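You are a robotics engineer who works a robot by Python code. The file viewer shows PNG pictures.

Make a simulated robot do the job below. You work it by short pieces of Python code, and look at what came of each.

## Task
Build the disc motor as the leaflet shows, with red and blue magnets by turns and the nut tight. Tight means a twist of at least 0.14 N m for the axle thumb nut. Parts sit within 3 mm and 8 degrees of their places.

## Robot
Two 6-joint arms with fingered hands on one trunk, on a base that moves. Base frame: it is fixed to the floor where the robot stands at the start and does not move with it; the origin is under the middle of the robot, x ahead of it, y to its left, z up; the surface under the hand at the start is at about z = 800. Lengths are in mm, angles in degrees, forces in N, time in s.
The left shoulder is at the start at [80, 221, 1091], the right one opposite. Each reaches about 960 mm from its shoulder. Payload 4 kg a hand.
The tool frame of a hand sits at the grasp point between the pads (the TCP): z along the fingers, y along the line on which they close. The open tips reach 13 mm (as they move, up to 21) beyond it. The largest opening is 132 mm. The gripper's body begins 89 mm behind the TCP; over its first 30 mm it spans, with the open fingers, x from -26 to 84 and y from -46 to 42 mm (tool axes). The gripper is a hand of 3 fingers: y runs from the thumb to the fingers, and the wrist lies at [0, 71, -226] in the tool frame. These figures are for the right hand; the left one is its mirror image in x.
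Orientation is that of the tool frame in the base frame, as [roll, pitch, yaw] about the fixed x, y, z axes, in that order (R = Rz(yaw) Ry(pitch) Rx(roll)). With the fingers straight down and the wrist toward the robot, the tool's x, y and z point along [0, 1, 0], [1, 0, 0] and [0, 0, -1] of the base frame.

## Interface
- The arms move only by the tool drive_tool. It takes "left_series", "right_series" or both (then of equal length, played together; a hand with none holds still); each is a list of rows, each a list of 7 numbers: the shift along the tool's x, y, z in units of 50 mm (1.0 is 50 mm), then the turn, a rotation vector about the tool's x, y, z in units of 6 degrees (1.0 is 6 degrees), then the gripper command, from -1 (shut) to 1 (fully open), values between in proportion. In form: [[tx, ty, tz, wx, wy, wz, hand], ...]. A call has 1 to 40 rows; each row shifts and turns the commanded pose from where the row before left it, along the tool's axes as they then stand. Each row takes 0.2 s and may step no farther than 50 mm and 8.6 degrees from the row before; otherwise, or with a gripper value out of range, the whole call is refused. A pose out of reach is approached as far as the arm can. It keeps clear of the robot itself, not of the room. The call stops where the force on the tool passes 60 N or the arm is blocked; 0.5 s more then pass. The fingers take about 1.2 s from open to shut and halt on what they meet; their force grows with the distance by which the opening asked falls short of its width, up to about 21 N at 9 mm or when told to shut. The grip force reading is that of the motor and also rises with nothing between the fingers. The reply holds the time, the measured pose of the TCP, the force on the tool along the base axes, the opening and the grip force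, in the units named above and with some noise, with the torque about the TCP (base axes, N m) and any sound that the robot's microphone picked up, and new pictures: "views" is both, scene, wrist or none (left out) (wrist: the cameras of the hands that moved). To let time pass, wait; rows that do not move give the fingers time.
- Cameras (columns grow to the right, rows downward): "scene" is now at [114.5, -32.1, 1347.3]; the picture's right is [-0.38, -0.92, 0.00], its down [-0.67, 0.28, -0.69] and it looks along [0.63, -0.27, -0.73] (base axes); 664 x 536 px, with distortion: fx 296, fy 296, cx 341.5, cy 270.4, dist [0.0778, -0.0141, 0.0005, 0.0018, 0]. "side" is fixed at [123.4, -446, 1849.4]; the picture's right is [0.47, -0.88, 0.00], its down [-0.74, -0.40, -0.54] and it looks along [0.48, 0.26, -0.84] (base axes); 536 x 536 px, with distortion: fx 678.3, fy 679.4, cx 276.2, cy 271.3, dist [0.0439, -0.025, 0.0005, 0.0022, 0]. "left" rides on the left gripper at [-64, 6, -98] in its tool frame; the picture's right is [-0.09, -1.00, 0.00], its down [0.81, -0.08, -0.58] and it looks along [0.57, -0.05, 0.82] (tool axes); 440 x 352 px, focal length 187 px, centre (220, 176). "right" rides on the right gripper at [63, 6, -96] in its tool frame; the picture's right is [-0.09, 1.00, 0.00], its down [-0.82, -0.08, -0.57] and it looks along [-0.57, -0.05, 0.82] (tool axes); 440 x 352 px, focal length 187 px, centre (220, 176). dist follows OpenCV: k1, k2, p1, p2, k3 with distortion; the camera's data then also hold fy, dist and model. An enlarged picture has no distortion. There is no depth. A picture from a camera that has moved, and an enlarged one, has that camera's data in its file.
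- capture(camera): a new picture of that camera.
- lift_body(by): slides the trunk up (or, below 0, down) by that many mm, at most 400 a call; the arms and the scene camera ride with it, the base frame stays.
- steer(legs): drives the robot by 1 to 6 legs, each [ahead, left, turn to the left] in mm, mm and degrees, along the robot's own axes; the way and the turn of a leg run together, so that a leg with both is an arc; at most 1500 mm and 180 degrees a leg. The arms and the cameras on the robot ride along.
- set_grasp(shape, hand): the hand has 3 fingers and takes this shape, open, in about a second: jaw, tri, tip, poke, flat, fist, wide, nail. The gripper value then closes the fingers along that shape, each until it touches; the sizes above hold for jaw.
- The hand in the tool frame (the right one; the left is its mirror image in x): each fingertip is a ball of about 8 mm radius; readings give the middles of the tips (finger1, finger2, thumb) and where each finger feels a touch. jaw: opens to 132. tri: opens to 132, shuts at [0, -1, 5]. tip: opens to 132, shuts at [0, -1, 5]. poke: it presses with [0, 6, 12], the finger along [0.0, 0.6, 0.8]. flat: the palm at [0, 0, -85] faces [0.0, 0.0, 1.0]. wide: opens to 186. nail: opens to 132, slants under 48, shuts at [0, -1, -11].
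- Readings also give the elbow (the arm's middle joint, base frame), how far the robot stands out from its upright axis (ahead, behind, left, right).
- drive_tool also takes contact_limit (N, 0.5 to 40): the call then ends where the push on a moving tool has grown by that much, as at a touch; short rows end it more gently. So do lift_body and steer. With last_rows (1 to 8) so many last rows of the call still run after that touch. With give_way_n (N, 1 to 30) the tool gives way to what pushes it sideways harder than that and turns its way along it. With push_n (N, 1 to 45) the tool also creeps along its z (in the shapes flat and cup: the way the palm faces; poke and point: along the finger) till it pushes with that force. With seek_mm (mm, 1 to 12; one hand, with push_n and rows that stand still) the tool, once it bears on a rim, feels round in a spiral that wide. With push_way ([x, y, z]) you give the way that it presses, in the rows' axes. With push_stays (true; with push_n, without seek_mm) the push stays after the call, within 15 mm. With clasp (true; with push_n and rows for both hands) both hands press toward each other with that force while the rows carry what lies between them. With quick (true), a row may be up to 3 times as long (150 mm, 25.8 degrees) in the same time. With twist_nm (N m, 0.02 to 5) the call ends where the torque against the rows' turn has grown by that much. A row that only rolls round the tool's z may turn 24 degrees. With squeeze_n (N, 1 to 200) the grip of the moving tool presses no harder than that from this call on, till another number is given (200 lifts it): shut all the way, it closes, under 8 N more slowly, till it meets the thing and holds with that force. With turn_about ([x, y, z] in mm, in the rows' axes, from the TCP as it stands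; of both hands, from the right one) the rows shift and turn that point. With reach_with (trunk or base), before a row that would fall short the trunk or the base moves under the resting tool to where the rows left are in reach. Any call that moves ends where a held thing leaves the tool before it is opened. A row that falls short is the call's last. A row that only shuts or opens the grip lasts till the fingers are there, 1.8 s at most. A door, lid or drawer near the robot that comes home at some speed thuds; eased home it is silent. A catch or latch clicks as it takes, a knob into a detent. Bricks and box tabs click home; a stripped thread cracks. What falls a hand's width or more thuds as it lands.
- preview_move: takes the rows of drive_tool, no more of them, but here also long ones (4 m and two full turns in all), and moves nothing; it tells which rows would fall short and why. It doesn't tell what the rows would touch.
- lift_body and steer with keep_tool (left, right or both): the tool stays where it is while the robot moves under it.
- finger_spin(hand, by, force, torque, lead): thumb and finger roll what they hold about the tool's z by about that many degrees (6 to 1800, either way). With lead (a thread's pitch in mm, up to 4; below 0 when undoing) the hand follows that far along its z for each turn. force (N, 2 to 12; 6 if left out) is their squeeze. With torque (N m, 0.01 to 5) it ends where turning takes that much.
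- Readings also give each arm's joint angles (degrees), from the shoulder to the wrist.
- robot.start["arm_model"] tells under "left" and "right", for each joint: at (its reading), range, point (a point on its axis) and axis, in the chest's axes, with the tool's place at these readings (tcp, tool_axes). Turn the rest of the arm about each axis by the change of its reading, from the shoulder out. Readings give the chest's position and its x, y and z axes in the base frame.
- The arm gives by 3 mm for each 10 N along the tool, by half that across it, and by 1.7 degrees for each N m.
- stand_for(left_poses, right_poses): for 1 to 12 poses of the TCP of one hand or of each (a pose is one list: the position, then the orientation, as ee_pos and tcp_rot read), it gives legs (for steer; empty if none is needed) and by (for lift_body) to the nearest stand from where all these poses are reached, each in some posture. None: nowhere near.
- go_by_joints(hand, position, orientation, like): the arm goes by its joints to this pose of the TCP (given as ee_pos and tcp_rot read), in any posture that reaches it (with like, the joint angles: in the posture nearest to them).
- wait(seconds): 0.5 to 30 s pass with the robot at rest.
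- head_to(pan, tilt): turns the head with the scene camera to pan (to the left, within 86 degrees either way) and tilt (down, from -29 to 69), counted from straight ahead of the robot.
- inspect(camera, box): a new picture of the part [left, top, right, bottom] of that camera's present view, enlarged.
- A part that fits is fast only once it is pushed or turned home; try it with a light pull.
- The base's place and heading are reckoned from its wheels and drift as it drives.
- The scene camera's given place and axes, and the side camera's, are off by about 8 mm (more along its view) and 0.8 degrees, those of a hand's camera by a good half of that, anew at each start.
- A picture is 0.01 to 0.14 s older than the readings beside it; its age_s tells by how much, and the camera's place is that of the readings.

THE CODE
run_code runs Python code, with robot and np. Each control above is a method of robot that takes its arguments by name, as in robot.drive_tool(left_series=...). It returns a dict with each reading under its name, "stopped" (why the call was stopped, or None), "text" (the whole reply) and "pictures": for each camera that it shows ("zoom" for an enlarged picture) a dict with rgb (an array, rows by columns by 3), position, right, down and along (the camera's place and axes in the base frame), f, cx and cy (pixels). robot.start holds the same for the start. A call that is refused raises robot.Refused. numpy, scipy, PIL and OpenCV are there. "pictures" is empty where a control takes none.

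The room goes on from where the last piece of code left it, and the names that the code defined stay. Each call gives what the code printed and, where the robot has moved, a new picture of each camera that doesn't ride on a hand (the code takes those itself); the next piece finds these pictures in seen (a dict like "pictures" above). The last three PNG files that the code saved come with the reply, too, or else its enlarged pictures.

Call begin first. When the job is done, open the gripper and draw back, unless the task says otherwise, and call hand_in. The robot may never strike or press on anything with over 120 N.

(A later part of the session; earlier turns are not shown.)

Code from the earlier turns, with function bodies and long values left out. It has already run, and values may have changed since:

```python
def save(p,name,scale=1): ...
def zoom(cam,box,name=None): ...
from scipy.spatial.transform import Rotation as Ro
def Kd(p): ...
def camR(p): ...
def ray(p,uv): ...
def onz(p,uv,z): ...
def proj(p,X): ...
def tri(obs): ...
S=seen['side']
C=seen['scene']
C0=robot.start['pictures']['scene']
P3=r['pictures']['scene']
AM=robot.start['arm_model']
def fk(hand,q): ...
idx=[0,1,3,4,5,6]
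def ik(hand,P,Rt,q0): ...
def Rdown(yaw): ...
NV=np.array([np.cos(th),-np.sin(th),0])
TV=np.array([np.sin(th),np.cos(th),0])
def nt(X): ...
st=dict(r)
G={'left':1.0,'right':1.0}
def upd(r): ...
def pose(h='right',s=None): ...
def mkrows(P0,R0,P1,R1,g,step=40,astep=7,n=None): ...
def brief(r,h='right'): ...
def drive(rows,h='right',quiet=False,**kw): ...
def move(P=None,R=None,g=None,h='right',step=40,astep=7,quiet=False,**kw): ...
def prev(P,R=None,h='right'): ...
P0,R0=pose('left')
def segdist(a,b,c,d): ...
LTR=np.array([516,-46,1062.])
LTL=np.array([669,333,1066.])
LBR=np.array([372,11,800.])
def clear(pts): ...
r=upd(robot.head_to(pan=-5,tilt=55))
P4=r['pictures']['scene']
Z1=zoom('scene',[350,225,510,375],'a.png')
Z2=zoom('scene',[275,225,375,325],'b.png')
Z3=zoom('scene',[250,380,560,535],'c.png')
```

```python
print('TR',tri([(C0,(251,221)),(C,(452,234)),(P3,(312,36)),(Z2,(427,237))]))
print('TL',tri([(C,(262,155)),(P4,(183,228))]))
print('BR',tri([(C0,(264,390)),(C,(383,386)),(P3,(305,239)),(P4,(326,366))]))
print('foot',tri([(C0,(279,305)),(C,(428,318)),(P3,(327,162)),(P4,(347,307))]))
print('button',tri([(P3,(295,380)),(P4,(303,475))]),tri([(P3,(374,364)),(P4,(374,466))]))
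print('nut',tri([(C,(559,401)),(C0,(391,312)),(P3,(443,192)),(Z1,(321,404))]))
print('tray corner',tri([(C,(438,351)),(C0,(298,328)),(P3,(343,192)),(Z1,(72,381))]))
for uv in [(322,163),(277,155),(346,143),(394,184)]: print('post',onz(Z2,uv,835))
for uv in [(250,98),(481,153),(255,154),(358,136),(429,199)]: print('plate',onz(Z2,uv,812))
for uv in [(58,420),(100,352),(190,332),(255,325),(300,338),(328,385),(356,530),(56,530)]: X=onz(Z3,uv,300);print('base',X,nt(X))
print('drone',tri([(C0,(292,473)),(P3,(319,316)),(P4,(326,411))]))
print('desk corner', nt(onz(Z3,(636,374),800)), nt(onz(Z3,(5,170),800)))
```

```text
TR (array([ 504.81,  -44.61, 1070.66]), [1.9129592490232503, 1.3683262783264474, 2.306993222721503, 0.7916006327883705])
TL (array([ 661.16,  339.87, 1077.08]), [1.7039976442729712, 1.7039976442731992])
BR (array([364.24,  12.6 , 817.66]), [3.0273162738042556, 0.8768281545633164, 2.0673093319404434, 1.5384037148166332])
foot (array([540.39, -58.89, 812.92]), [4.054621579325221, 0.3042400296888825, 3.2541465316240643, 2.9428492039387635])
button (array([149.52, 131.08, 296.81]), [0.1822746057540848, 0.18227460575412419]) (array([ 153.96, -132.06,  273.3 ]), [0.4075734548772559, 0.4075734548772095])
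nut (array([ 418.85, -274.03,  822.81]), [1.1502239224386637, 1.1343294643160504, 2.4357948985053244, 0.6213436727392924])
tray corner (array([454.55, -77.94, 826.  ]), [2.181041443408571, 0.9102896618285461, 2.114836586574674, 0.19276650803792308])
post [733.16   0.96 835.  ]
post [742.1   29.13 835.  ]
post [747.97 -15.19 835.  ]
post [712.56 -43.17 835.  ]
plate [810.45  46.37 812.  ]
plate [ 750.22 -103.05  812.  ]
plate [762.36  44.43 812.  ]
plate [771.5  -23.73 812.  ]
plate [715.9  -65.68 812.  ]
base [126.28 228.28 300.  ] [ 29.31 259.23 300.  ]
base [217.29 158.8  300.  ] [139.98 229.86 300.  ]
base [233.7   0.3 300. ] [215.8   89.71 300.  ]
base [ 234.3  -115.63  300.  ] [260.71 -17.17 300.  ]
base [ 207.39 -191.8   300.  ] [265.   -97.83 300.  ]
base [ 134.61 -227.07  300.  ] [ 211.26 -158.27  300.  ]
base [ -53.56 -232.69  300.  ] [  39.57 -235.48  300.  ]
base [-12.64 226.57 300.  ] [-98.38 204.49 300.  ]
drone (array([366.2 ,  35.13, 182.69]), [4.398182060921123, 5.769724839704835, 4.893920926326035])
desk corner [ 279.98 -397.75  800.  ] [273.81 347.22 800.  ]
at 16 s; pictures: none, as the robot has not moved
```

```python
LTR=np.array([509,-46,1066.]);LTL=np.array([665,336,1070.]);LBR=np.array([368,11,805.])
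PC=np.array([702,-6,0.])
def Rz(a): return Ro.from_euler('z',a,degrees=True).as_matrix()
def solve(P,yaw,base,zc,q0=(-13,46,0,48,39,-85,103)):
    B=Rz(base[2]); ch=np.array([base[0],base[1],zc])+B@np.array([3,1,0])
    q,e=ik('right',B.T@(np.array(P)-ch),B.T@Rdown(yaw),q0)
    return q,e,fk('right',q)[2]@B.T+ch
def ext(hd):
    a=np.radians(abs(hd+22.5)); return 115*np.cos(a)+112*np.sin(a)+120
res=[]
tg=[PC+[0,42,825],PC+[42,0,825],PC+[30,30,825],PC+[-30,30,825],PC+[0,0,900]]
for hd in (-22.5,0,20,40):
  for t0 in (0,-60,-120,-180):
    b=NV*(ext(0)-ext(hd))+TV*t0
    for zc in (1150,1250,1330):
      for yaw in (-45,-25,0,20):
        c=1e9;el=1e9;ok=True
        for P in tg:
            q,e,pts=solve(P,yaw+hd*0,(b[0],b[1],hd),zc,(-13+hd,46,0,48,39,-85,103))
            if e>1 or q[3]<15: ok=False;break
            c=min(c,min(clear(pts)));el=min(el,q[3])
        if ok: res.append((c,hd,t0,zc,yaw,round(el),q.round().tolist()))
res.sort(reverse=True)
for x in res[:30]: print(x)
print([x for x in res if x[1]==0 and x[2]==0][:4])
```

```text
(106, 40, -180, 1150, 0, 62, [20.0, 51.0, 0.0, 77.0, 39.0, -108.0, 129.0])
(105, 40, -120, 1150, 0, 75, [25.0, 46.0, 0.0, 88.0, 43.0, -114.0, 130.0])
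(94, 20, -60, 1150, 0, 62, [5.0, 50.0, 0.0, 78.0, 41.0, -111.0, 126.0])
(94, 20, -120, 1150, 0, 46, [1.0, 56.0, 0.0, 66.0, 39.0, -103.0, 125.0])
(92, 40, -120, 1150, -25, 82, [23.0, 42.0, 0.0, 95.0, 30.0, -106.0, 148.0])
(92, 20, -120, 1150, 20, 28, [1.0, 61.0, 0.0, 56.0, 44.0, -111.0, 108.0])
(91, 40, -180, 1150, -25, 71, [19.0, 47.0, 0.0, 85.0, 27.0, -100.0, 149.0])
(90, 40, -60, 1150, -25, 91, [28.0, 38.0, 0.0, 103.0, 34.0, -111.0, 148.0])
(86, 40, -180, 1250, 20, 40, [21.0, 47.0, 0.0, 66.0, 42.0, -108.0, 105.0])
(86, 40, -180, 1250, 0, 53, [20.0, 43.0, 0.0, 74.0, 38.0, -99.0, 122.0])
(83, 40, -120, 1250, 0, 67, [25.0, 37.0, 0.0, 85.0, 40.0, -105.0, 122.0])
(83, 20, -60, 1150, -25, 72, [4.0, 47.0, 0.0, 86.0, 30.0, -102.0, 145.0])
(83, 20, -120, 1150, -25, 58, [-1.0, 52.0, 0.0, 74.0, 27.0, -95.0, 146.0])
(82, 40, -120, 1250, 20, 58, [25.0, 41.0, 0.0, 78.0, 45.0, -115.0, 106.0])
(81, 20, 0, 1150, -25, 82, [9.0, 43.0, 0.0, 95.0, 33.0, -108.0, 145.0])
(80, 20, -180, 1150, -25, 35, [-4.0, 59.0, 0.0, 60.0, 25.0, -87.0, 145.0])
(79, 0, 0, 1150, 0, 48, [-13.0, 56.0, 0.0, 67.0, 41.0, -107.0, 121.0])
(76, 40, -60, 1150, -45, 95, [26.0, 37.0, 0.0, 107.0, 20.0, -107.0, 161.0])
(76, 40, -120, 1150, -45, 86, [21.0, 41.0, 0.0, 98.0, 17.0, -102.0, 163.0])
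(75, 40, -180, 1250, -25, 63, [19.0, 39.0, 0.0, 81.0, 26.0, -89.0, 144.0])
(75, 40, -180, 1150, -45, 75, [16.0, 46.0, 0.0, 88.0, 14.0, -96.0, 165.0])
(74, 20, -120, 1250, 0, 31, [1.0, 50.0, 0.0, 62.0, 38.0, -95.0, 118.0])
(73, 40, -60, 1250, 0, 77, [30.0, 33.0, 0.0, 93.0, 43.0, -111.0, 122.0])
(73, 20, -60, 1250, 0, 53, [5.0, 43.0, 0.0, 74.0, 39.0, -102.0, 119.0])
(72, 0, 0, 1150, -25, 60, [-14.0, 51.0, 0.0, 76.0, 30.0, -98.0, 142.0])
(71, 40, -120, 1250, -25, 75, [23.0, 34.0, 0.0, 91.0, 29.0, -95.0, 142.0])
(71, 20, -60, 1250, 20, 40, [5.0, 47.0, 0.0, 66.0, 43.0, -111.0, 102.0])
(71, 0, -60, 1150, -25, 42, [-19.0, 57.0, 0.0, 64.0, 28.0, -91.0, 142.0])
(70, 40, -180, 1330, 0, 37, [20.0, 39.0, 0.0, 67.0, 37.0, -90.0, 116.0])
(69, 40, 0, 1150, -45, 103, [32.0, 33.0, 0.0, 114.0, 25.0, -112.0, 159.0])
[(79, 0, 0, 1150, 0, 48, [-13.0, 56.0, 0.0, 67.0, 41.0, -107.0, 121.0]), (72, 0, 0, 1150, -25, 60, [-14.0, 51.0, 0.0, 76.0, 30.0, -98.0, 142.0]), (59, 0, 0, 1250, 0, 34, [-13.0, 49.0, 0.0, 63.0, 39.0, -99.0, 114.0]), (59, 0, 0, 1150, -45, 66, [-16.0, 49.0, 0.0, 81.0, 18.0, -94.0, 158.0])]
at 16 s; pictures: none, as the robot has not moved
```

```python
print('skirt',nt(onz(Z3,(497,450),0)),nt(onz(Z3,(497,530),0)))
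for uv in [(215,88),(400,247),(534,362)]: print('wall',nt(onz(S,uv,800)))
p=robot.capture(camera='right')['pictures']['right']; save(p,'a.png',1.7); PR=p
p=robot.capture(camera='left')['pictures']['left']; save(p,'b.png',1.7)
r=upd(robot.head_to(pan=86,tilt=35)); P5=r['pictures']['scene']
print(tri([(P4,(294,61)),(C,(446,0))]), tri([(P4,(296,82)),(C,(443,17))]))
```

```text
skirt [ 228.75 -544.04    0.  ] [ 104.31 -550.43    0.  ]
wall [914.72 618.86 800.  ]
wall [927.81  52.96 800.  ]
wall [ 933.79 -256.33  800.  ]
(array([1052.03,   37.93, 1280.01]), [1.652374583986462, 1.6523745839864794]) (array([ 982.31,   36.02, 1260.16]), [1.3727700232732953, 1.3727700232732813])
at 18 s; pictures: scene, side, a.png, b.png
```

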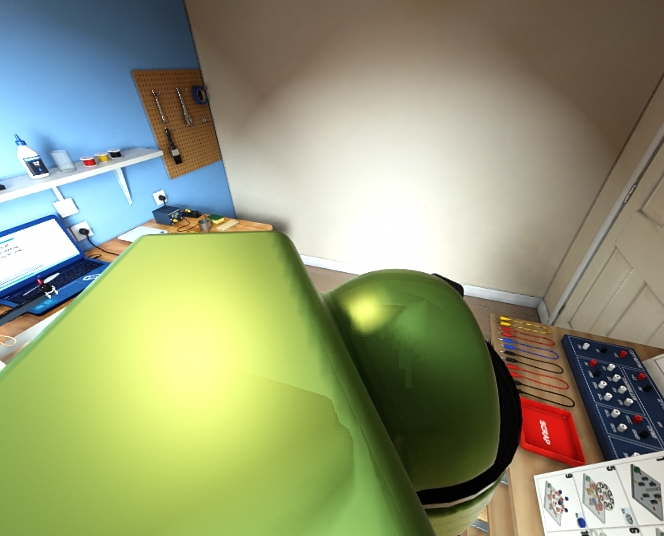

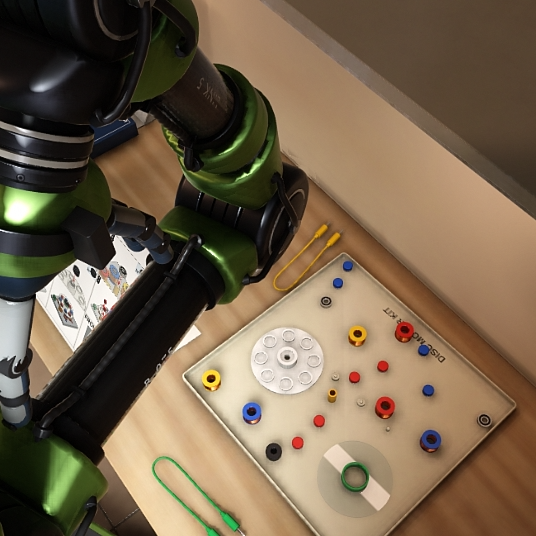

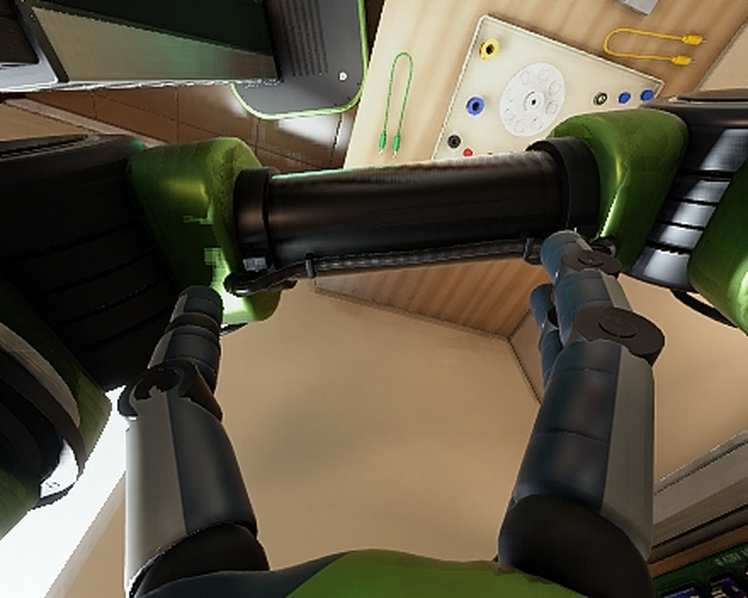

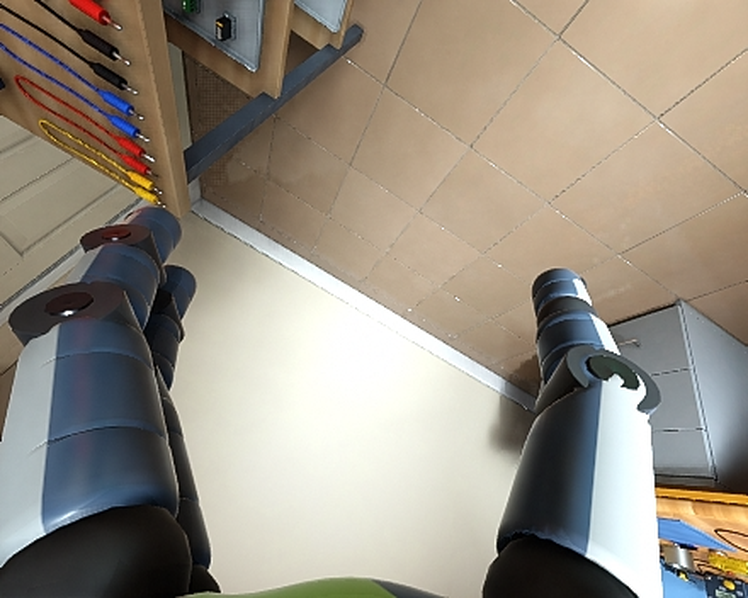

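```python
upd(robot.head_to(pan=-25,tilt=60))
d=-25*NV-160*TV
r=upd(robot.steer(legs=[[-25,8,0],[float(d[0]+25),float(d[1]-8),0]],contact_limit=10)); print(r['stopped'],r['robot x, y, heading'])
if not r['stopped']:
    r=upd(robot.steer(legs=[[0,0,40]],contact_limit=10)); print(r['text'])
```

```text
None [-85.8, -137.4, -0.1]
clock: 31.4
left_ee_pos: [-280.0, 616.1, 987.1]
left_tcp_rot: [159.1, -20.0, 132.6]
left_ft_force: [1.0, 0.0, 0.0]
left_moment: [0.01, 0.01, -0.02]
left_grip_width: 132.0
left_finger_force: 0.1
left_shape: jaw
left_fingertips: [[-11.7, 73.7, 4.4], [11.6, 74.4, 5.3], [0.0, -75.4, 4.4]]
left_joint angles: [60.3, 19.7, 0.0, 104.7, -29.7, -115.1, -68.3]
left_elbow: [-187.0, 242.1, 1048.4]
right_ee_pos: [255.0, -148.6, 1445.4]
right_tcp_rot: [-180.0, 0.2, 129.2]
right_ft_force: [-0.1, 0.4, -0.1]
right_moment: [0.0, 0.02, 0.01]
right_grip_width: 131.9
right_finger_force: 0.1
right_shape: jaw
right_fingertips: [[11.6, 74.0, 4.7], [-12.3, 74.2, 4.8], [0.5, -74.9, 4.5]]
right_joint angles: [0.8, 78.8, 0.0, 130.0, 0.6, 111.2, -0.3]
right_elbow: [411.9, -25.2, 1357.0]
trunk travel left (down, up): [-642.0, 198.0]
robot x, y, heading: [-83.6, -133.9, 39.2]
stands out: [528.0, 290.0, 727.0, 292.0]
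chest position: [-82.3, -134.6, 1388.1]
chest axes: [[0.7748, 0.6322, -0.0023], [-0.6322, 0.7748, -0.0012], [0.001, 0.0023, 1.0]]
head pan, tilt: [-25.0, 60.0]
at 31 s; pictures: scene, side
```

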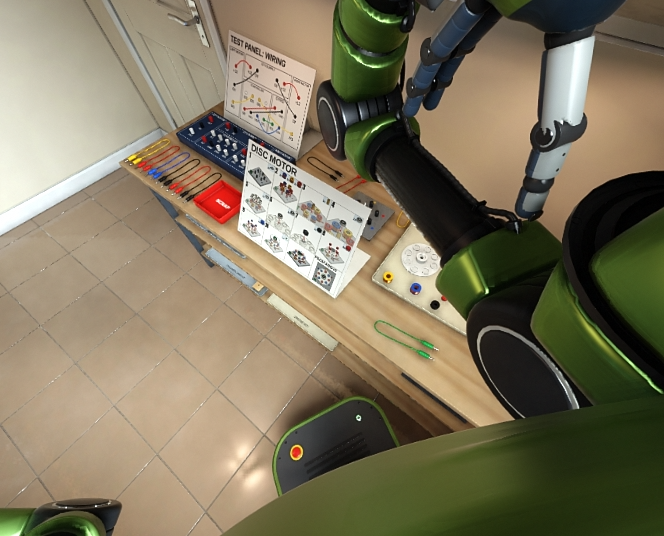

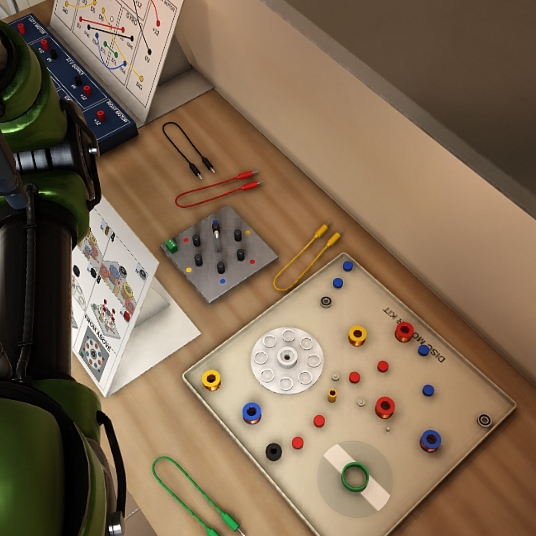

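```python
S=seen['side']; save(S,'ref_side.png'); P6=seen['scene']
ZP=zoom('side',[155,195,285,315],'a.png')
parts_px=dict(coilY1=(211,378,822),coilB1=(252,411,822),coilY2=(358,333,822),coilR1=(404,330,822),coilR2=(385,405,822),coilB2=(431,439,822),
 spacer=(332,394,826),bear1=(326,301,810),bear2=(485,420,810),rotor=(287,356,820),nut=(273,451,813),
 magR1=(297,442,812),magR2=(319,420,812),magR3=(354,377,812),magR4=(383,366,812),magB1=(348,266,812),magB2=(338,282,812),magB3=(423,350,812),magB4=(428,390,812),cover=(355,477,812))
PT={k:onz(S,v[:2],v[2]) for k,v in parts_px.items()}
BASE=(-83.6,-133.9,39.2)
for k,X in PT.items():
    s=''
    for zc in (1250,1390):
        ys=[]
        for yaw in range(-140,60,10):
            q,e,pts=solve(X*[1,1,0]+[0,0,812],yaw,BASE,zc,(40,40,0,80,30,-85,120))
            q2,e2,_=solve(X*[1,1,0]+[0,0,920],yaw,BASE,zc,q)
            if e<1 and e2<1 and pts[3][2]>920: ys.append(yaw)
        s+=f' zc{zc}: {ys[:1]}..{ys[-1:]}'
    print(k,X.round(),nt(X).round(),s)
print('TR',tri([(P6,(371,208)),(C,(452,234)),(Z2,(427,237))]), onz(S,(158,263),1066))
```

```text
coilY1 [ 474. -137.  822.] [491.  55. 822.]  zc1250: []..[] zc1390: [-60]..[10]
coilB1 [ 457. -224.  822.] [508. -32. 822.]  zc1250: []..[] zc1390: [-70]..[-10]
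coilY2 [ 663. -315.  822.] [733. -37. 822.]  zc1250: [-40]..[-20] zc1390: [-80]..[0]
coilR1 [ 705. -381.  822.] [797. -82. 822.]  zc1250: [-90]..[-20] zc1390: [-90]..[0]
coilR2 [ 566. -406.  822.] [ 678. -158.  822.]  zc1250: []..[] zc1390: [-100]..[-20]
coilB2 [ 549. -490.  822.] [ 694. -242.  822.]  zc1250: []..[] zc1390: [-110]..[-30]
spacer [ 541. -324.  826.] [624. -92. 826.]  zc1250: []..[] zc1390: [-90]..[-10]
bear1 [ 701. -237.  810.] [738.  49. 810.]  zc1250: [-70]..[-10] zc1390: [-80]..[20]
bear2 [ 623. -554.  810.] [ 788. -273.  810.]  zc1250: [-110]..[-40] zc1390: [-110]..[-10]
rotor [ 569. -228.  820.] [613.   7. 820.]  zc1250: []..[] zc1390: [-70]..[0]
nut [ 419. -282.  813.] [ 495. -101.  813.]  zc1250: []..[] zc1390: [-80]..[-20]
magR1 [ 449. -308.  812.] [ 533. -113.  812.]  zc1250: []..[] zc1390: [-90]..[-20]
magR2 [ 497. -323.  812.] [ 583. -108.  812.]  zc1250: []..[] zc1390: [-90]..[-20]
magR3 [ 591. -341.  812.] [676. -89. 812.]  zc1250: []..[] zc1390: [-90]..[-10]
magR4 [ 632. -375.  812.] [ 727. -105.  812.]  zc1250: [-30]..[-30] zc1390: [-90]..[-10]
magB1 [ 785. -241.  812.] [817.  78. 812.]  zc1250: [-80]..[10] zc1390: [-80]..[-40]
magB2 [ 745. -239.  812.] [780.  64. 812.]  zc1250: [-80]..[0] zc1390: [-80]..[0]
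magB3 [ 691. -423.  812.] [ 800. -126.  812.]  zc1250: [-90]..[-20] zc1390: [-90]..[0]
magB4 [ 627. -457.  812.] [ 754. -182.  812.]  zc1250: [-60]..[-40] zc1390: [-100]..[-10]
cover [ 443. -410.  812.] [ 566. -210.  812.]  zc1250: []..[] zc1390: [-100]..[-40]
TR (array([ 511.64,  -45.27, 1065.26]), [3.1335105115408393, 1.0129273199796482, 2.2983914023416934]) [ 503.41  -56.85 1066.  ]
at 31 s; pictures: ref_side.png, a.png
```

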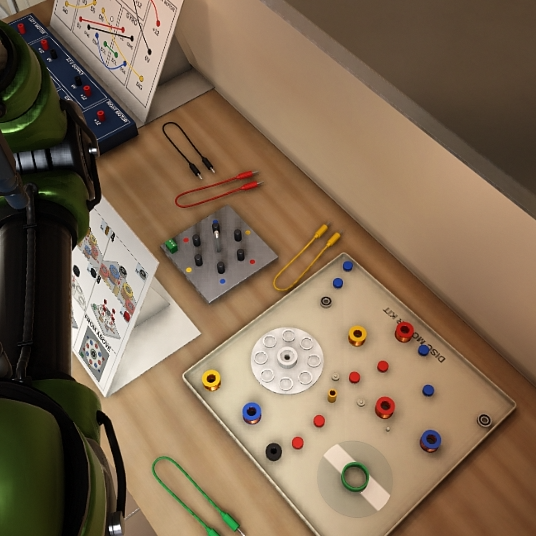

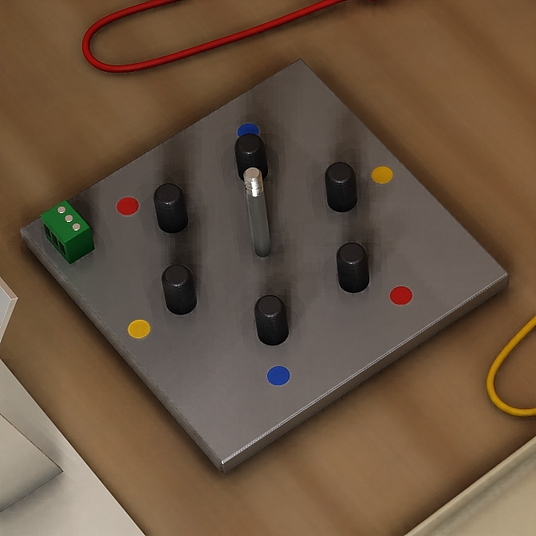

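```python
def chest():
    return np.array(st['chest position']),np.array(st['chest axes']).T
def fkb(q,h='right'):
    c,B=chest(); p,R,pts=fk(h,q); return B@p+c,B@R,pts@B.T+c
def ikb(P,R,q0=None,h='right',dz=0):
    c,B=chest(); c=c+[0,0,dz]; q0=st[h+'_joint angles'] if q0 is None else q0
    q,e=ik(h,B.T@(np.array(P)-c),B.T@R,q0); return q,e,fk(h,q)[2]@B.T+c
print(fkb(st['right_joint angles'])[0],st['right_ee_pos'])
q1,e,pts=ikb([600,-300,980],Rdown(-50),(50,40,0,90,20,-90,140)); print(q1,e)
q0=np.array(st['right_joint angles'])
for s in np.linspace(0,1,11):
    p,R,pts=fkb(q0+(q1-q0)*s); print(nt(p).round(),'wrist',nt(pts[5]).round(),'elbow',nt(pts[3]).round(),clear(pts))
# shelf front edge
for uv in [(100,20),(300,57),(480,80)]: print('shelf',[nt(onz(P4,uv,z)).round() for z in (1400,1450,1500)])
```

```text
[ 253.96 -151.56 1445.23] [255.0, -148.6, 1445.4]
[ 50.74  15.51   0.   110.11  30.45 -96.97 140.11] 5.080268358877224e-13
[ 293.  -43. 1445.] wrist [ 326.   19. 1671.] elbow [ 390.  135. 1353.] [304, 304, 417, 606]
[ 300. -119. 1486.] wrist [ 367.   42. 1645.] elbow [ 414.  112. 1312.] [260, 260, 372, 599]
[ 325. -158. 1567.] wrist [ 411.   58. 1614.] elbow [ 433.   85. 1271.] [223, 223, 329, 561]
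[ 384. -147. 1656.] wrist [ 456.   64. 1577.] elbow [ 446.   53. 1233.] [198, 198, 290, 519]
[ 484.  -93. 1712.] wrist [ 501.   61. 1534.] elbow [ 452.   19. 1196.] [189, 189, 258, 477]
[ 611.  -21. 1701.] wrist [ 542.   49. 1486.] elbow [ 451.  -17. 1161.] [198, 198, 235, 436]
[ 737.   40. 1610.] wrist [ 578.   29. 1435.] elbow [ 442.  -52. 1129.] [219, 214, 226, 399]
[ 822.   67. 1453.] wrist [ 607.    1. 1380.] elbow [ 427.  -87. 1101.] [249, 230, 230, 369]
[ 840.   55. 1267.] wrist [ 628.  -32. 1323.] elbow [ 404. -118. 1076.] [281, 247, 247, 346]
[ 783.   11. 1097.] wrist [ 638.  -70. 1264.] elbow [ 375. -145. 1054.] [311, 271, 269, 311]
[669. -48. 980.] wrist [ 636. -110. 1206.] elbow [ 342. -167. 1037.] [338, 300, 292, 293]
shelf [array([ 697.,  730., 1400.]), array([ 570.,  582., 1450.]), array([ 443.,  433., 1500.])]
shelf [array([ 686.,  299., 1400.]), array([ 561.,  243., 1450.]), array([ 437.,  187., 1500.])]
shelf [array([ 687.,  -15., 1400.]), array([ 562.,   -4., 1450.]), array([ 437.,    8., 1500.])]
at 31 s; pictures: none, as the robot has not moved
```

```python
Pm=np.array([400,90,1250.]); 
q1,e,pts=ikb(Pm,Rdown(-15),(0,50,0,100,20,-100,150)); print(q1,e)
for zz in (1150,1200):
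  for P in ([420,110,zz],[450,150,zz]):
    print(P,ikb(P,Rdown(-15),(0,50,0,100,20,-100,150))[:2])
for s in np.linspace(0,1,11):
    p,R,pts=fkb(q0+(q1-q0)*s); print(nt(p).round(),'wrist',nt(pts[5]).round(),'elbow',nt(pts[3]).round(),clear(pts))
```

```text
[  -3.82   35.16    0.    131.55   28.17 -115.    172.  ] 57.59243291749849
[420, 110, 1150] (array([  -7.26,   30.72,    0.  ,  122.54,   19.94, -115.  ,  166.29]), np.float64(2.1580197310097935))
[450, 150, 1150] (array([  -8.04,   35.6 ,    0.  ,  112.38,   18.64, -110.37,  164.75]), np.float64(6.119579453991763e-12))
[420, 110, 1200] (array([  -6.17,   34.41,    0.  ,  124.4 ,   22.56, -115.  ,  168.81]), np.float64(25.46261736563441))
[450, 150, 1200] (array([  -7.9 ,   41.39,    0.  ,  112.44,   19.67, -115.  ,  166.89]), np.float64(4.249506297703256))
[ 293.  -43. 1445.] wrist [ 326.   19. 1671.] elbow [ 390.  135. 1353.] [304, 304, 417, 606]
[ 289. -125. 1486.] wrist [ 334.   38. 1651.] elbow [ 385.  133. 1324.] [279, 279, 390, 611]
[ 305. -171. 1571.] wrist [ 340.   55. 1630.] elbow [ 380.  129. 1296.] [255, 255, 364, 591]
[ 339. -156. 1673.] wrist [ 346.   71. 1608.] elbow [ 374.  123. 1269.] [235, 235, 338, 566]
[ 386.  -76. 1754.] wrist [ 351.   85. 1584.] elbow [ 366.  115. 1242.] [217, 217, 314, 540]
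[ 430.   53. 1779.] wrist [ 354.   98. 1560.] elbow [ 358.  106. 1216.] [203, 203, 290, 515]
[ 457.  192. 1732.] wrist [ 357.  109. 1535.] elbow [ 350.   94. 1191.] [195, 195, 269, 488]
[ 457.  302. 1621.] wrist [ 359.  119. 1509.] elbow [ 340.   81. 1167.] [192, 192, 250, 462]
[ 432.  351. 1475.] wrist [ 359.  127. 1482.] elbow [ 331.   66. 1144.] [195, 195, 234, 436]
[ 389.  332. 1332.] wrist [ 359.  132. 1455.] elbow [ 320.   50. 1123.] [202, 202, 222, 398]
[ 342.  257. 1225.] wrist [ 358.  137. 1428.] elbow [ 310.   32. 1104.] [211, 208, 214, 348]
at 31 s; pictures: none, as the robot has not moved
```

```python
r=upd(robot.lift_body(by=90))
P=np.array([460,130,1235.]); q1,e,pts=ikb(P,Rdown(-10),(0,40,0,110,20,-100,160)); print(q1,e)
r=upd(robot.go_by_joints(hand='right',position=P.tolist(),orientation=[180,0,-10],like=[float(x) for x in q1])); brief(r); print(r['right_joint angles'],r['chest position'])
```

```text
[  -4.8    34.63    0.    113.27   24.05 -111.93  160.34] 2.947198807416738e-13
Traceback (most recent call last):
  File "code19", line 4, in <module>
    r=upd(robot.go_by_joints(hand='right',position=P.tolist(),orientation=[180,0,-10],like=[float(x) for x in q1])); brief(r); print(r['right_joint angles'],r['chest position'])
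          ~~~~~~~~~~~~~~~~~~^^^^^^^^^^^^^^^^^^^^^^^^^^^^^^^^^^^^^^^^^^^^^^^^^^^^^^^^^^^^^^^^^^^^^^^^^^^^^^^^^^^^^^
Refused: it found no way there; nothing moved
at 33 s; pictures: scene, side
```

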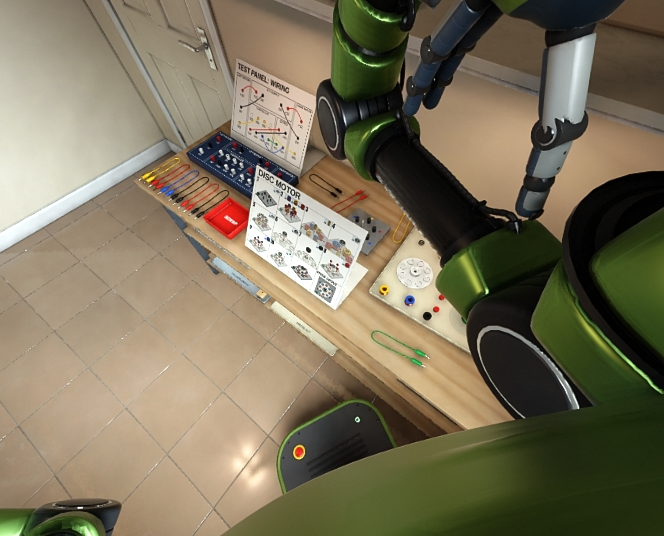

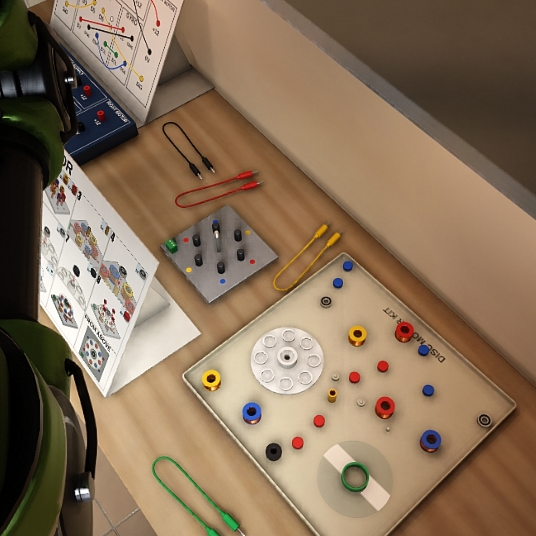

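```python
def goq(q,h='right'):
    p,R,pts=fkb(q,h); U,_,V=np.linalg.svd(R); R=U@V
    r=upd(robot.go_by_joints(hand=h,position=p.tolist(),orientation=Ro.from_matrix(R).as_euler('xyz',degrees=True).tolist(),like=[float(x) for x in q]))
    print(r['stopped'],r[h+'_ee_pos'],r[h+'_joint angles']); return r
q0=np.array(st['right_joint angles'])
way=[[-5,60,0,115,5,70,20],[-5,50,0,110,10,25,55],[-5,42,0,110,15,-25,90],[-5,38,0,112,20,-70,125],q1]
qa=q0
for q in way:
    q=np.array(q,float)
    for s in (.5,1):
        p,R,pts=fkb(qa+(q-qa)*s); print(nt(p).round(),'wrist',nt(pts[5]).round(),'elbow',nt(pts[3]).round(),clear(pts))
    qa=q
```

```text
[ 292.  -80. 1590.] wrist [ 354.  104. 1725.] elbow [ 368.  134. 1382.] [338, 338, 446, 672]
[ 326.  -47. 1675.] wrist [ 370.  185. 1661.] elbow [ 344.  123. 1323.] [296, 296, 384, 606]
[ 388.   17. 1755.] wrist [ 382.  211. 1620.] elbow [ 338.  109. 1294.] [276, 276, 350, 563]
[ 458.  142. 1782.] wrist [ 391.  233. 1574.] elbow [ 331.   93. 1266.] [261, 261, 317, 517]
[ 509.  277. 1744.] wrist [ 394.  238. 1542.] elbow [ 325.   79. 1245.] [253, 253, 294, 484]
[ 530.  393. 1631.] wrist [ 395.  241. 1509.] elbow [ 318.   63. 1225.] [249, 249, 274, 452]
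[ 512.  441. 1512.] wrist [ 393.  238. 1496.] elbow [ 315.   55. 1215.] [248, 248, 266, 439]
[ 471.  435. 1388.] wrist [ 392.  234. 1483.] elbow [ 311.   47. 1206.] [249, 247, 260, 415]
[ 423.  381. 1292.] wrist [ 391.  230. 1472.] elbow [ 308.   39. 1198.] [250, 245, 254, 383]
[ 375.  296. 1235.] wrist [ 390.  227. 1461.] elbow [ 305.   31. 1191.] [252, 244, 249, 356]
at 33 s; pictures: none, as the robot has not moved
```

```python
for q in way:
    r=goq(np.array(q,float))
    if r['stopped']: break
upd(robot.head_to(pan=-40,tilt=55))
```

```text
Traceback (most recent call last):
  File "code21", line 3, in <module>
    r=goq(np.array(q,float))
  File "code20", line 4, in goq
    r=upd(robot.go_by_joints(hand=h,position=p.tolist(),orientation=Ro.from_matrix(R).as_euler('xyz',degrees=True).tolist(),like=[float(x) for x in q]))
          ~~~~~~~~~~~~~~~~~~^^^^^^^^^^^^^^^^^^^^^^^^^^^^^^^^^^^^^^^^^^^^^^^^^^^^^^^^^^^^^^^^^^^^^^^^^^^^^^^^^^^^^^^^^^^^^^^^^^^^^^^^^^^^^^^^^^^^^^^^^^^
Refused: it found no way there; nothing moved
at 33 s; pictures: scene, side
```

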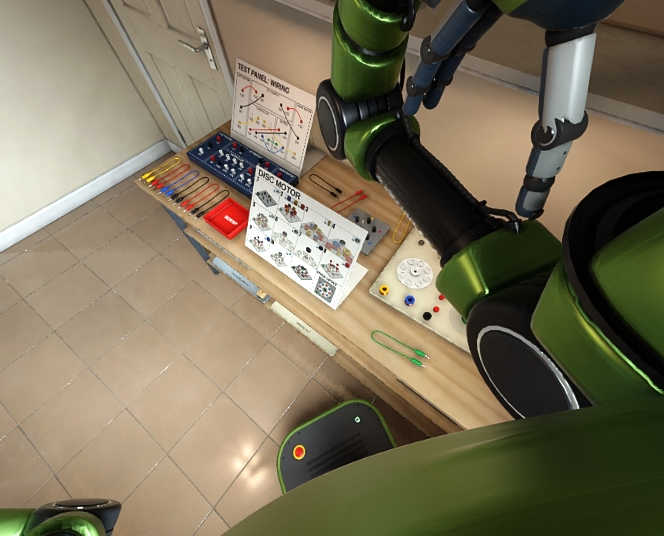

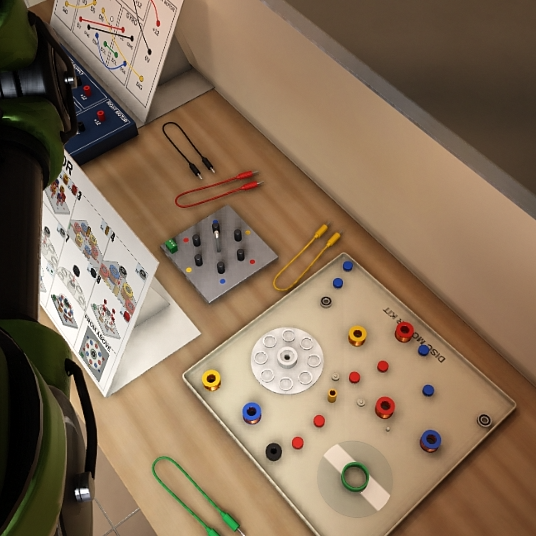

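```python
def qrows(qs,h='right'):
    rows=[]; qa=np.array(st[h+'_joint angles'])
    for q in qs:
        q=np.array(q,float); n=int(np.ceil(np.abs(q-qa).max()/4))
        for i in range(n):
            p0,R0,_=fkb(qa+(q-qa)*i/n,h);p1,R1,_=fkb(qa+(q-qa)*(i+1)/n,h)
            rows+=mkrows(p0,R0,p1,R1,G[h],step=49,astep=8.5)
        qa=q
    return rows
rows=qrows(way[:2]); print(len(rows)); print(robot.preview_move(right_series=rows[:40])['text'])
```

```text
23
right hand would fall short: row 2, 3, 4, 5, 6, 7, 8, 9, 10, 11, 12, 13, 14, 15, 16, 17, 18, 19, 20, 21, 22, 23 (row 2: the arm would meet the robot's body; short by 8.0 mm and 5.0 degrees; another posture of the arm reaches the last pose; with reach_with the robot looks for a place from which the rows are in reach)
right fingertips at the last pose, as now bent (base frame): [[488.0, -98.0, 1732.0], [510.0, -90.0, 1733.0], [462.0, 4.0, 1838.0]]
at 33 s; pictures: scene, side
```

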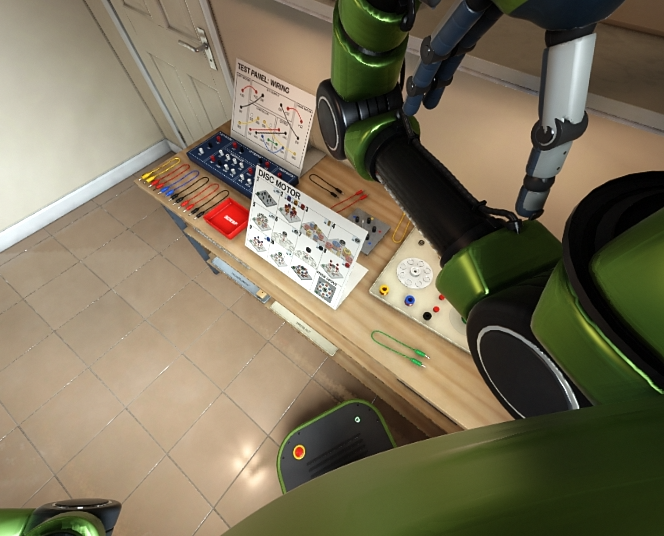

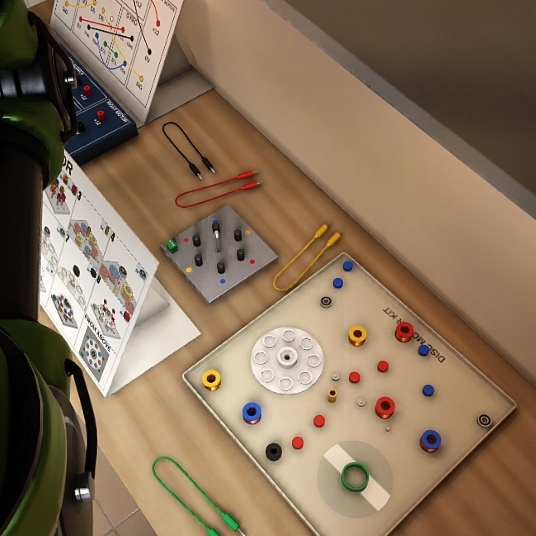

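```python
way=[[-10,58,0,105,1,108,0],[-10,48,0,105,5,65,25],[-10,42,0,108,10,20,60],[-10,40,0,110,15,-25,90],[-8,38,0,112,20,-70,125],q1]
qa=q0
for q in way:
    q=np.array(q,float)
    for s in (.5,1):
        p,R,pts=fkb(qa+(q-qa)*s); print(nt(p).round(),'wrist',nt(pts[5]).round(),'elbow',nt(pts[3]).round(),clear(pts))
    qa=q
rows=qrows(way[:3]); print(len(rows)); print(robot.preview_move(right_series=rows[:40])['text'])
```

```text
[ 293.   -4. 1544.] wrist [ 354.  141. 1720.] elbow [ 353.  139. 1376.] [338, 338, 440, 647]
[ 292.   51. 1533.] wrist [ 357.  257. 1627.] elbow [ 314.  128. 1311.] [302, 302, 371, 576]
[ 316.   36. 1599.] wrist [ 360.  268. 1586.] elbow [ 309.  113. 1282.] [284, 284, 341, 534]
[ 357.   71. 1662.] wrist [ 363.  275. 1543.] elbow [ 303.   96. 1255.] [270, 270, 312, 492]
[ 409.  140. 1713.] wrist [ 361.  271. 1522.] elbow [ 299.   84. 1239.] [265, 265, 299, 472]
[ 454.  241. 1717.] wrist [ 359.  265. 1502.] elbow [ 295.   72. 1225.] [262, 262, 287, 453]
[ 478.  341. 1684.] wrist [ 358.  261. 1497.] elbow [ 294.   68. 1220.] [261, 261, 284, 449]
[ 479.  423. 1608.] wrist [ 357.  257. 1492.] elbow [ 293.   64. 1215.] [261, 261, 281, 445]
[ 468.  461. 1500.] wrist [ 363.  250. 1488.] elbow [ 295.   58. 1210.] [258, 258, 274, 439]
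[ 438.  448. 1388.] wrist [ 369.  243. 1483.] elbow [ 298.   52. 1206.] [256, 254, 269, 422]
[ 408.  387. 1292.] wrist [ 380.  235. 1472.] elbow [ 302.   42. 1198.] [253, 249, 258, 386]
[ 375.  296. 1235.] wrist [ 390.  227. 1461.] elbow [ 305.   31. 1191.] [252, 244, 249, 356]
30
every row is in reach
right fingertips at the last pose, as now bent (base frame): [[525.0, -13.0, 1676.0], [546.0, -1.0, 1672.0], [496.0, 103.0, 1766.0]]
at 33 s; pictures: scene, side
```

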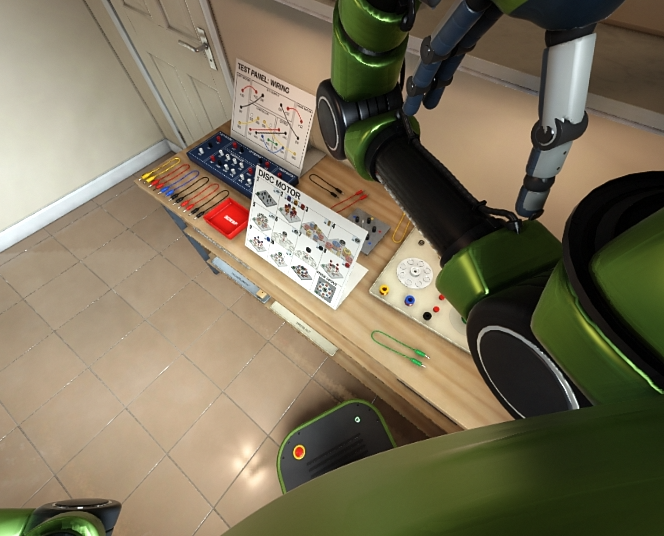

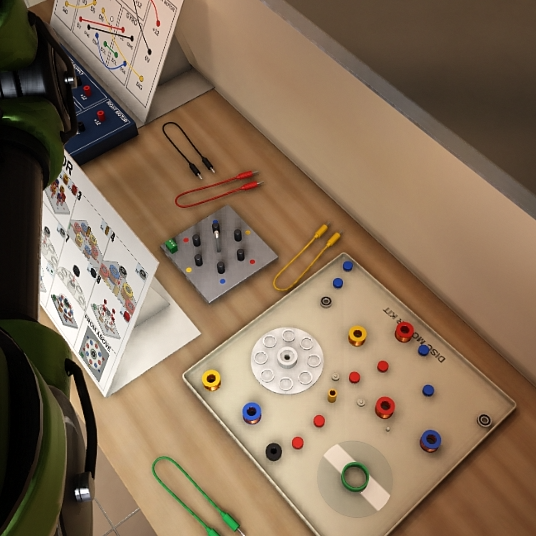

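```python
r=drive(rows); print(r['right_joint angles'])
if not r['stopped']:
  for q in way[3:]:
    r=goq(np.array(q,float))
    if r['stopped']: break
upd(robot.head_to(pan=-40,tilt=55))
```

```text
t 40.2 pos [512.8, 49.4, 1718.2] rot [-39.7, -10.8, -151.8] F [0.3, 0.9, 0.0] M [0.03, 0.0, 0.01] w 131.9 gf 0.0 stop None
[-9.9, 42.0, 0.0, 108.6, 10.5, 19.5, 59.5]
None [605.0, 209.1, 1607.5] [-9.9, 39.8, 0.0, 110.8, 14.7, -25.5, 90.6]
None [577.5, 246.3, 1387.8] [-7.9, 37.9, 0.0, 112.6, 19.9, -70.3, 125.1]
None [459.4, 130.5, 1234.3] [-4.7, 34.6, 0.0, 113.8, 24.3, -112.3, 160.5]
at 47 s; pictures: scene, side
```

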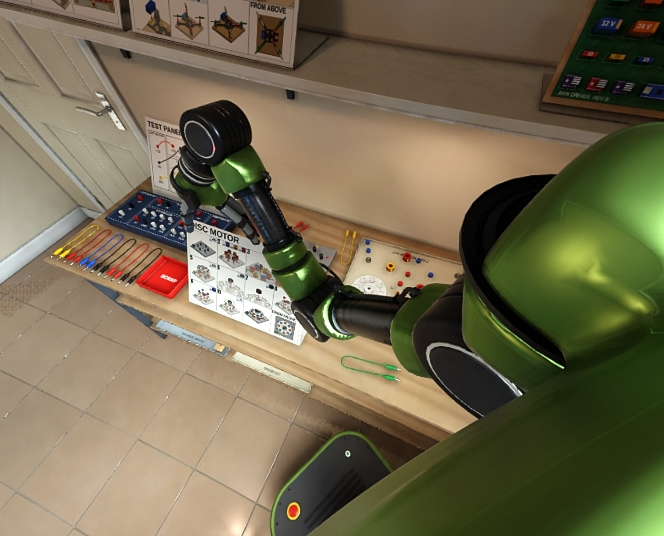

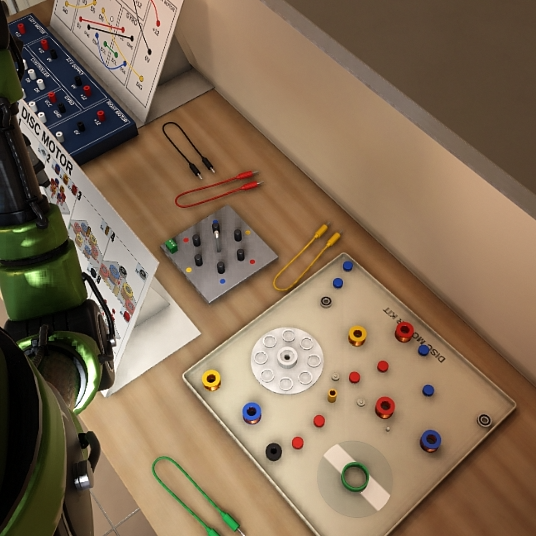

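```python
P7=seen['scene']
X,e=tri([(P4,(313,34)),(P7,(294,68))]); print(nt(X),e)
for uv in [(150,62),(300,89),(500,120),(600,141)]: print('shelf',[nt(onz(P7,uv,z)).round() for z in (1380,1400,1420)])
def shelfd(p):
    n,t,z=nt(p); return np.hypot(max(0,680-n),max(0,1370-z,z-1900))
def check(wps,dz=0,verbose=True,start=None,q=None):
    P0,R0=pose() if start is None else start; P0=P0+[0,0,dz] if start is None else P0
    q=np.array(st['right_joint angles']) if q is None else q; rg=np.array(AM['right']['range'])[idx]
    out=dict(err=0,leaf=1e9,hand=1e9,shelf=1e9,elbz=1e9,marg=1e9,wall=1e9)
    for P1,R1 in wps:
        P1=np.array(P1,float); rv=Ro.from_matrix(R0.T@R1).as_rotvec(); n=max(2,int(np.linalg.norm(P1-P0)/40),int(np.degrees(np.linalg.norm(rv))/10))
        for s in np.linspace(0,1,n+1)[1:]:
            P=P0+(P1-P0)*s;R=R0@Ro.from_rotvec(rv*s).as_matrix()
            q,e,pts=ikb(P,R,q,dz=dz)
            out['err']=max(out['err'],e);out['leaf']=min(out['leaf'],min(clear(pts)));out['shelf']=min(out['shelf'],shelfd(pts[5]));out['elbz']=min(out['elbz'],pts[3][2])
            out['marg']=min(out['marg'],(q[idx]-rg[:,0]).min(),(rg[:,1]-q[idx]).min())
            hp=[P+R@np.array(v) for v in ([0,80,0],[0,-80,0],[84,20,-95],[84,-20,-95],[0,-60,-80],[0,70,-80],[-45,20,-140],[45,20,-140],[0,-46,-120])]
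            out['hand']=min(out['hand'],min(min(segdist(a,a,LTR,LTL),segdist(a,a,LTR,LBR)) for a in hp))
            out['wall']=min(out['wall'],910-max(a@NV for a in hp))
        P0,R0=P1,R1
    out={k:round(float(v),1) for k,v in out.items()}
    if verbose: print(out,q.round())
    return out
wps=[([540,-170,1180],Rdown(-50)),([590,-280,1020],Rdown(-50))]
check(wps[:1]);check(wps)
```

```text
[ 759.12  299.19 1408.99] [1.5794500199261203, 1.5794500199260861]
shelf [array([ 696.,  671., 1380.]), array([ 659.,  626., 1400.]), array([ 622.,  581., 1420.])]
shelf [array([ 730.,  273., 1380.]), array([ 691.,  251., 1400.]), array([ 652.,  229., 1420.])]
shelf [array([ 758., -174., 1380.]), array([ 717., -170., 1400.]), array([ 676., -165., 1420.])]
shelf [array([ 739., -350., 1380.]), array([ 699., -336., 1400.]), array([ 660., -321., 1420.])]
{'err': 0.0, 'leaf': 232.0, 'hand': 136.5, 'shelf': 148.8, 'elbz': 1134.6, 'marg': 0.7, 'wall': 262.3} [  33.   19.    0.  129.   22. -112.  162.]
{'err': 0.0, 'leaf': 232.0, 'hand': 136.5, 'shelf': 113.3, 'elbz': 1114.8, 'marg': 0.7, 'wall': 174.0} [ 48.  10.   0. 108.  29. -90. 138.]
at 47 s; pictures: none, as the robot has not moved
```

```python
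r=move([545,-170,1160],Rdown(-48))
r=move([590,-280,1020],Rdown(-50)); print(r['right_joint angles'],r['chest position'])
r=upd(robot.lift_body(by=-90)); brief(r)
def cap(name=None,scale=2,cam='right'):
    r=robot.capture(camera=cam); p=r['pictures'][cam]
    if name: save(p,name,scale)
    return p
p=cap('a.png'); print(r.keys()); print({k:v for k,v in p.items() if k!='rgb'})
print(robot.capture(camera='right').keys())
```

```text
t 50.0 pos [543.5, -171.2, 1159.6] rot [179.9, -0.1, -47.9] F [0.3, -0.3, 0.7] M [-0.03, 0.0, -0.04] w 131.9 gf 0.1 stop None
t 51.6 pos [589.6, -279.5, 1016.9] rot [-179.9, 0.6, -49.9] F [1.5, 0.7, -0.3] M [0.01, 0.01, 0.03] w 131.9 gf 0.1 stop None
[48.6, 10.4, 0.0, 107.9, 29.7, -89.9, 138.3] [-81.6, -137.1, 1478.1]
t 53.3 pos [589.5, -279.0, 927.2] rot [180.0, 0.4, -49.9] F [0.6, 0.5, 0.1] M [0.03, 0.04, -0.02] w 131.9 gf 0.2 stop None
dict_keys(['stopped', 'text', 'clock', 'left_ee_pos', 'left_tcp_rot', 'left_ft_force', 'left_moment', 'left_grip_width', 'left_finger_force', 'left_shape', 'left_fingertips', 'left_joint angles', 'left_elbow', 'right_ee_pos', 'right_tcp_rot', 'right_ft_force', 'right_moment', 'right_grip_width', 'right_finger_force', 'right_shape', 'right_fingertips', 'right_joint angles', 'right_elbow', 'trunk travel left (down, up)', 'robot x, y, heading', 'stands out', 'chest position', 'chest axes', 'head pan, tilt', 'pictures'])
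{'position': array([ 626.9, -331.7, 1025.1]), 'right': array([-0.82, -0.57, -0.  ]), 'down': array([-0.46,  0.67,  0.58]), 'along': array([-0.33,  0.48, -0.81]), 'f': 186.7, 'cx': 220.0, 'cy': 176.0, 'age_s': 0.034}
dict_keys(['stopped', 'text', 'taken', 'pictures'])
at 53 s; pictures: scene, side, a.png
```

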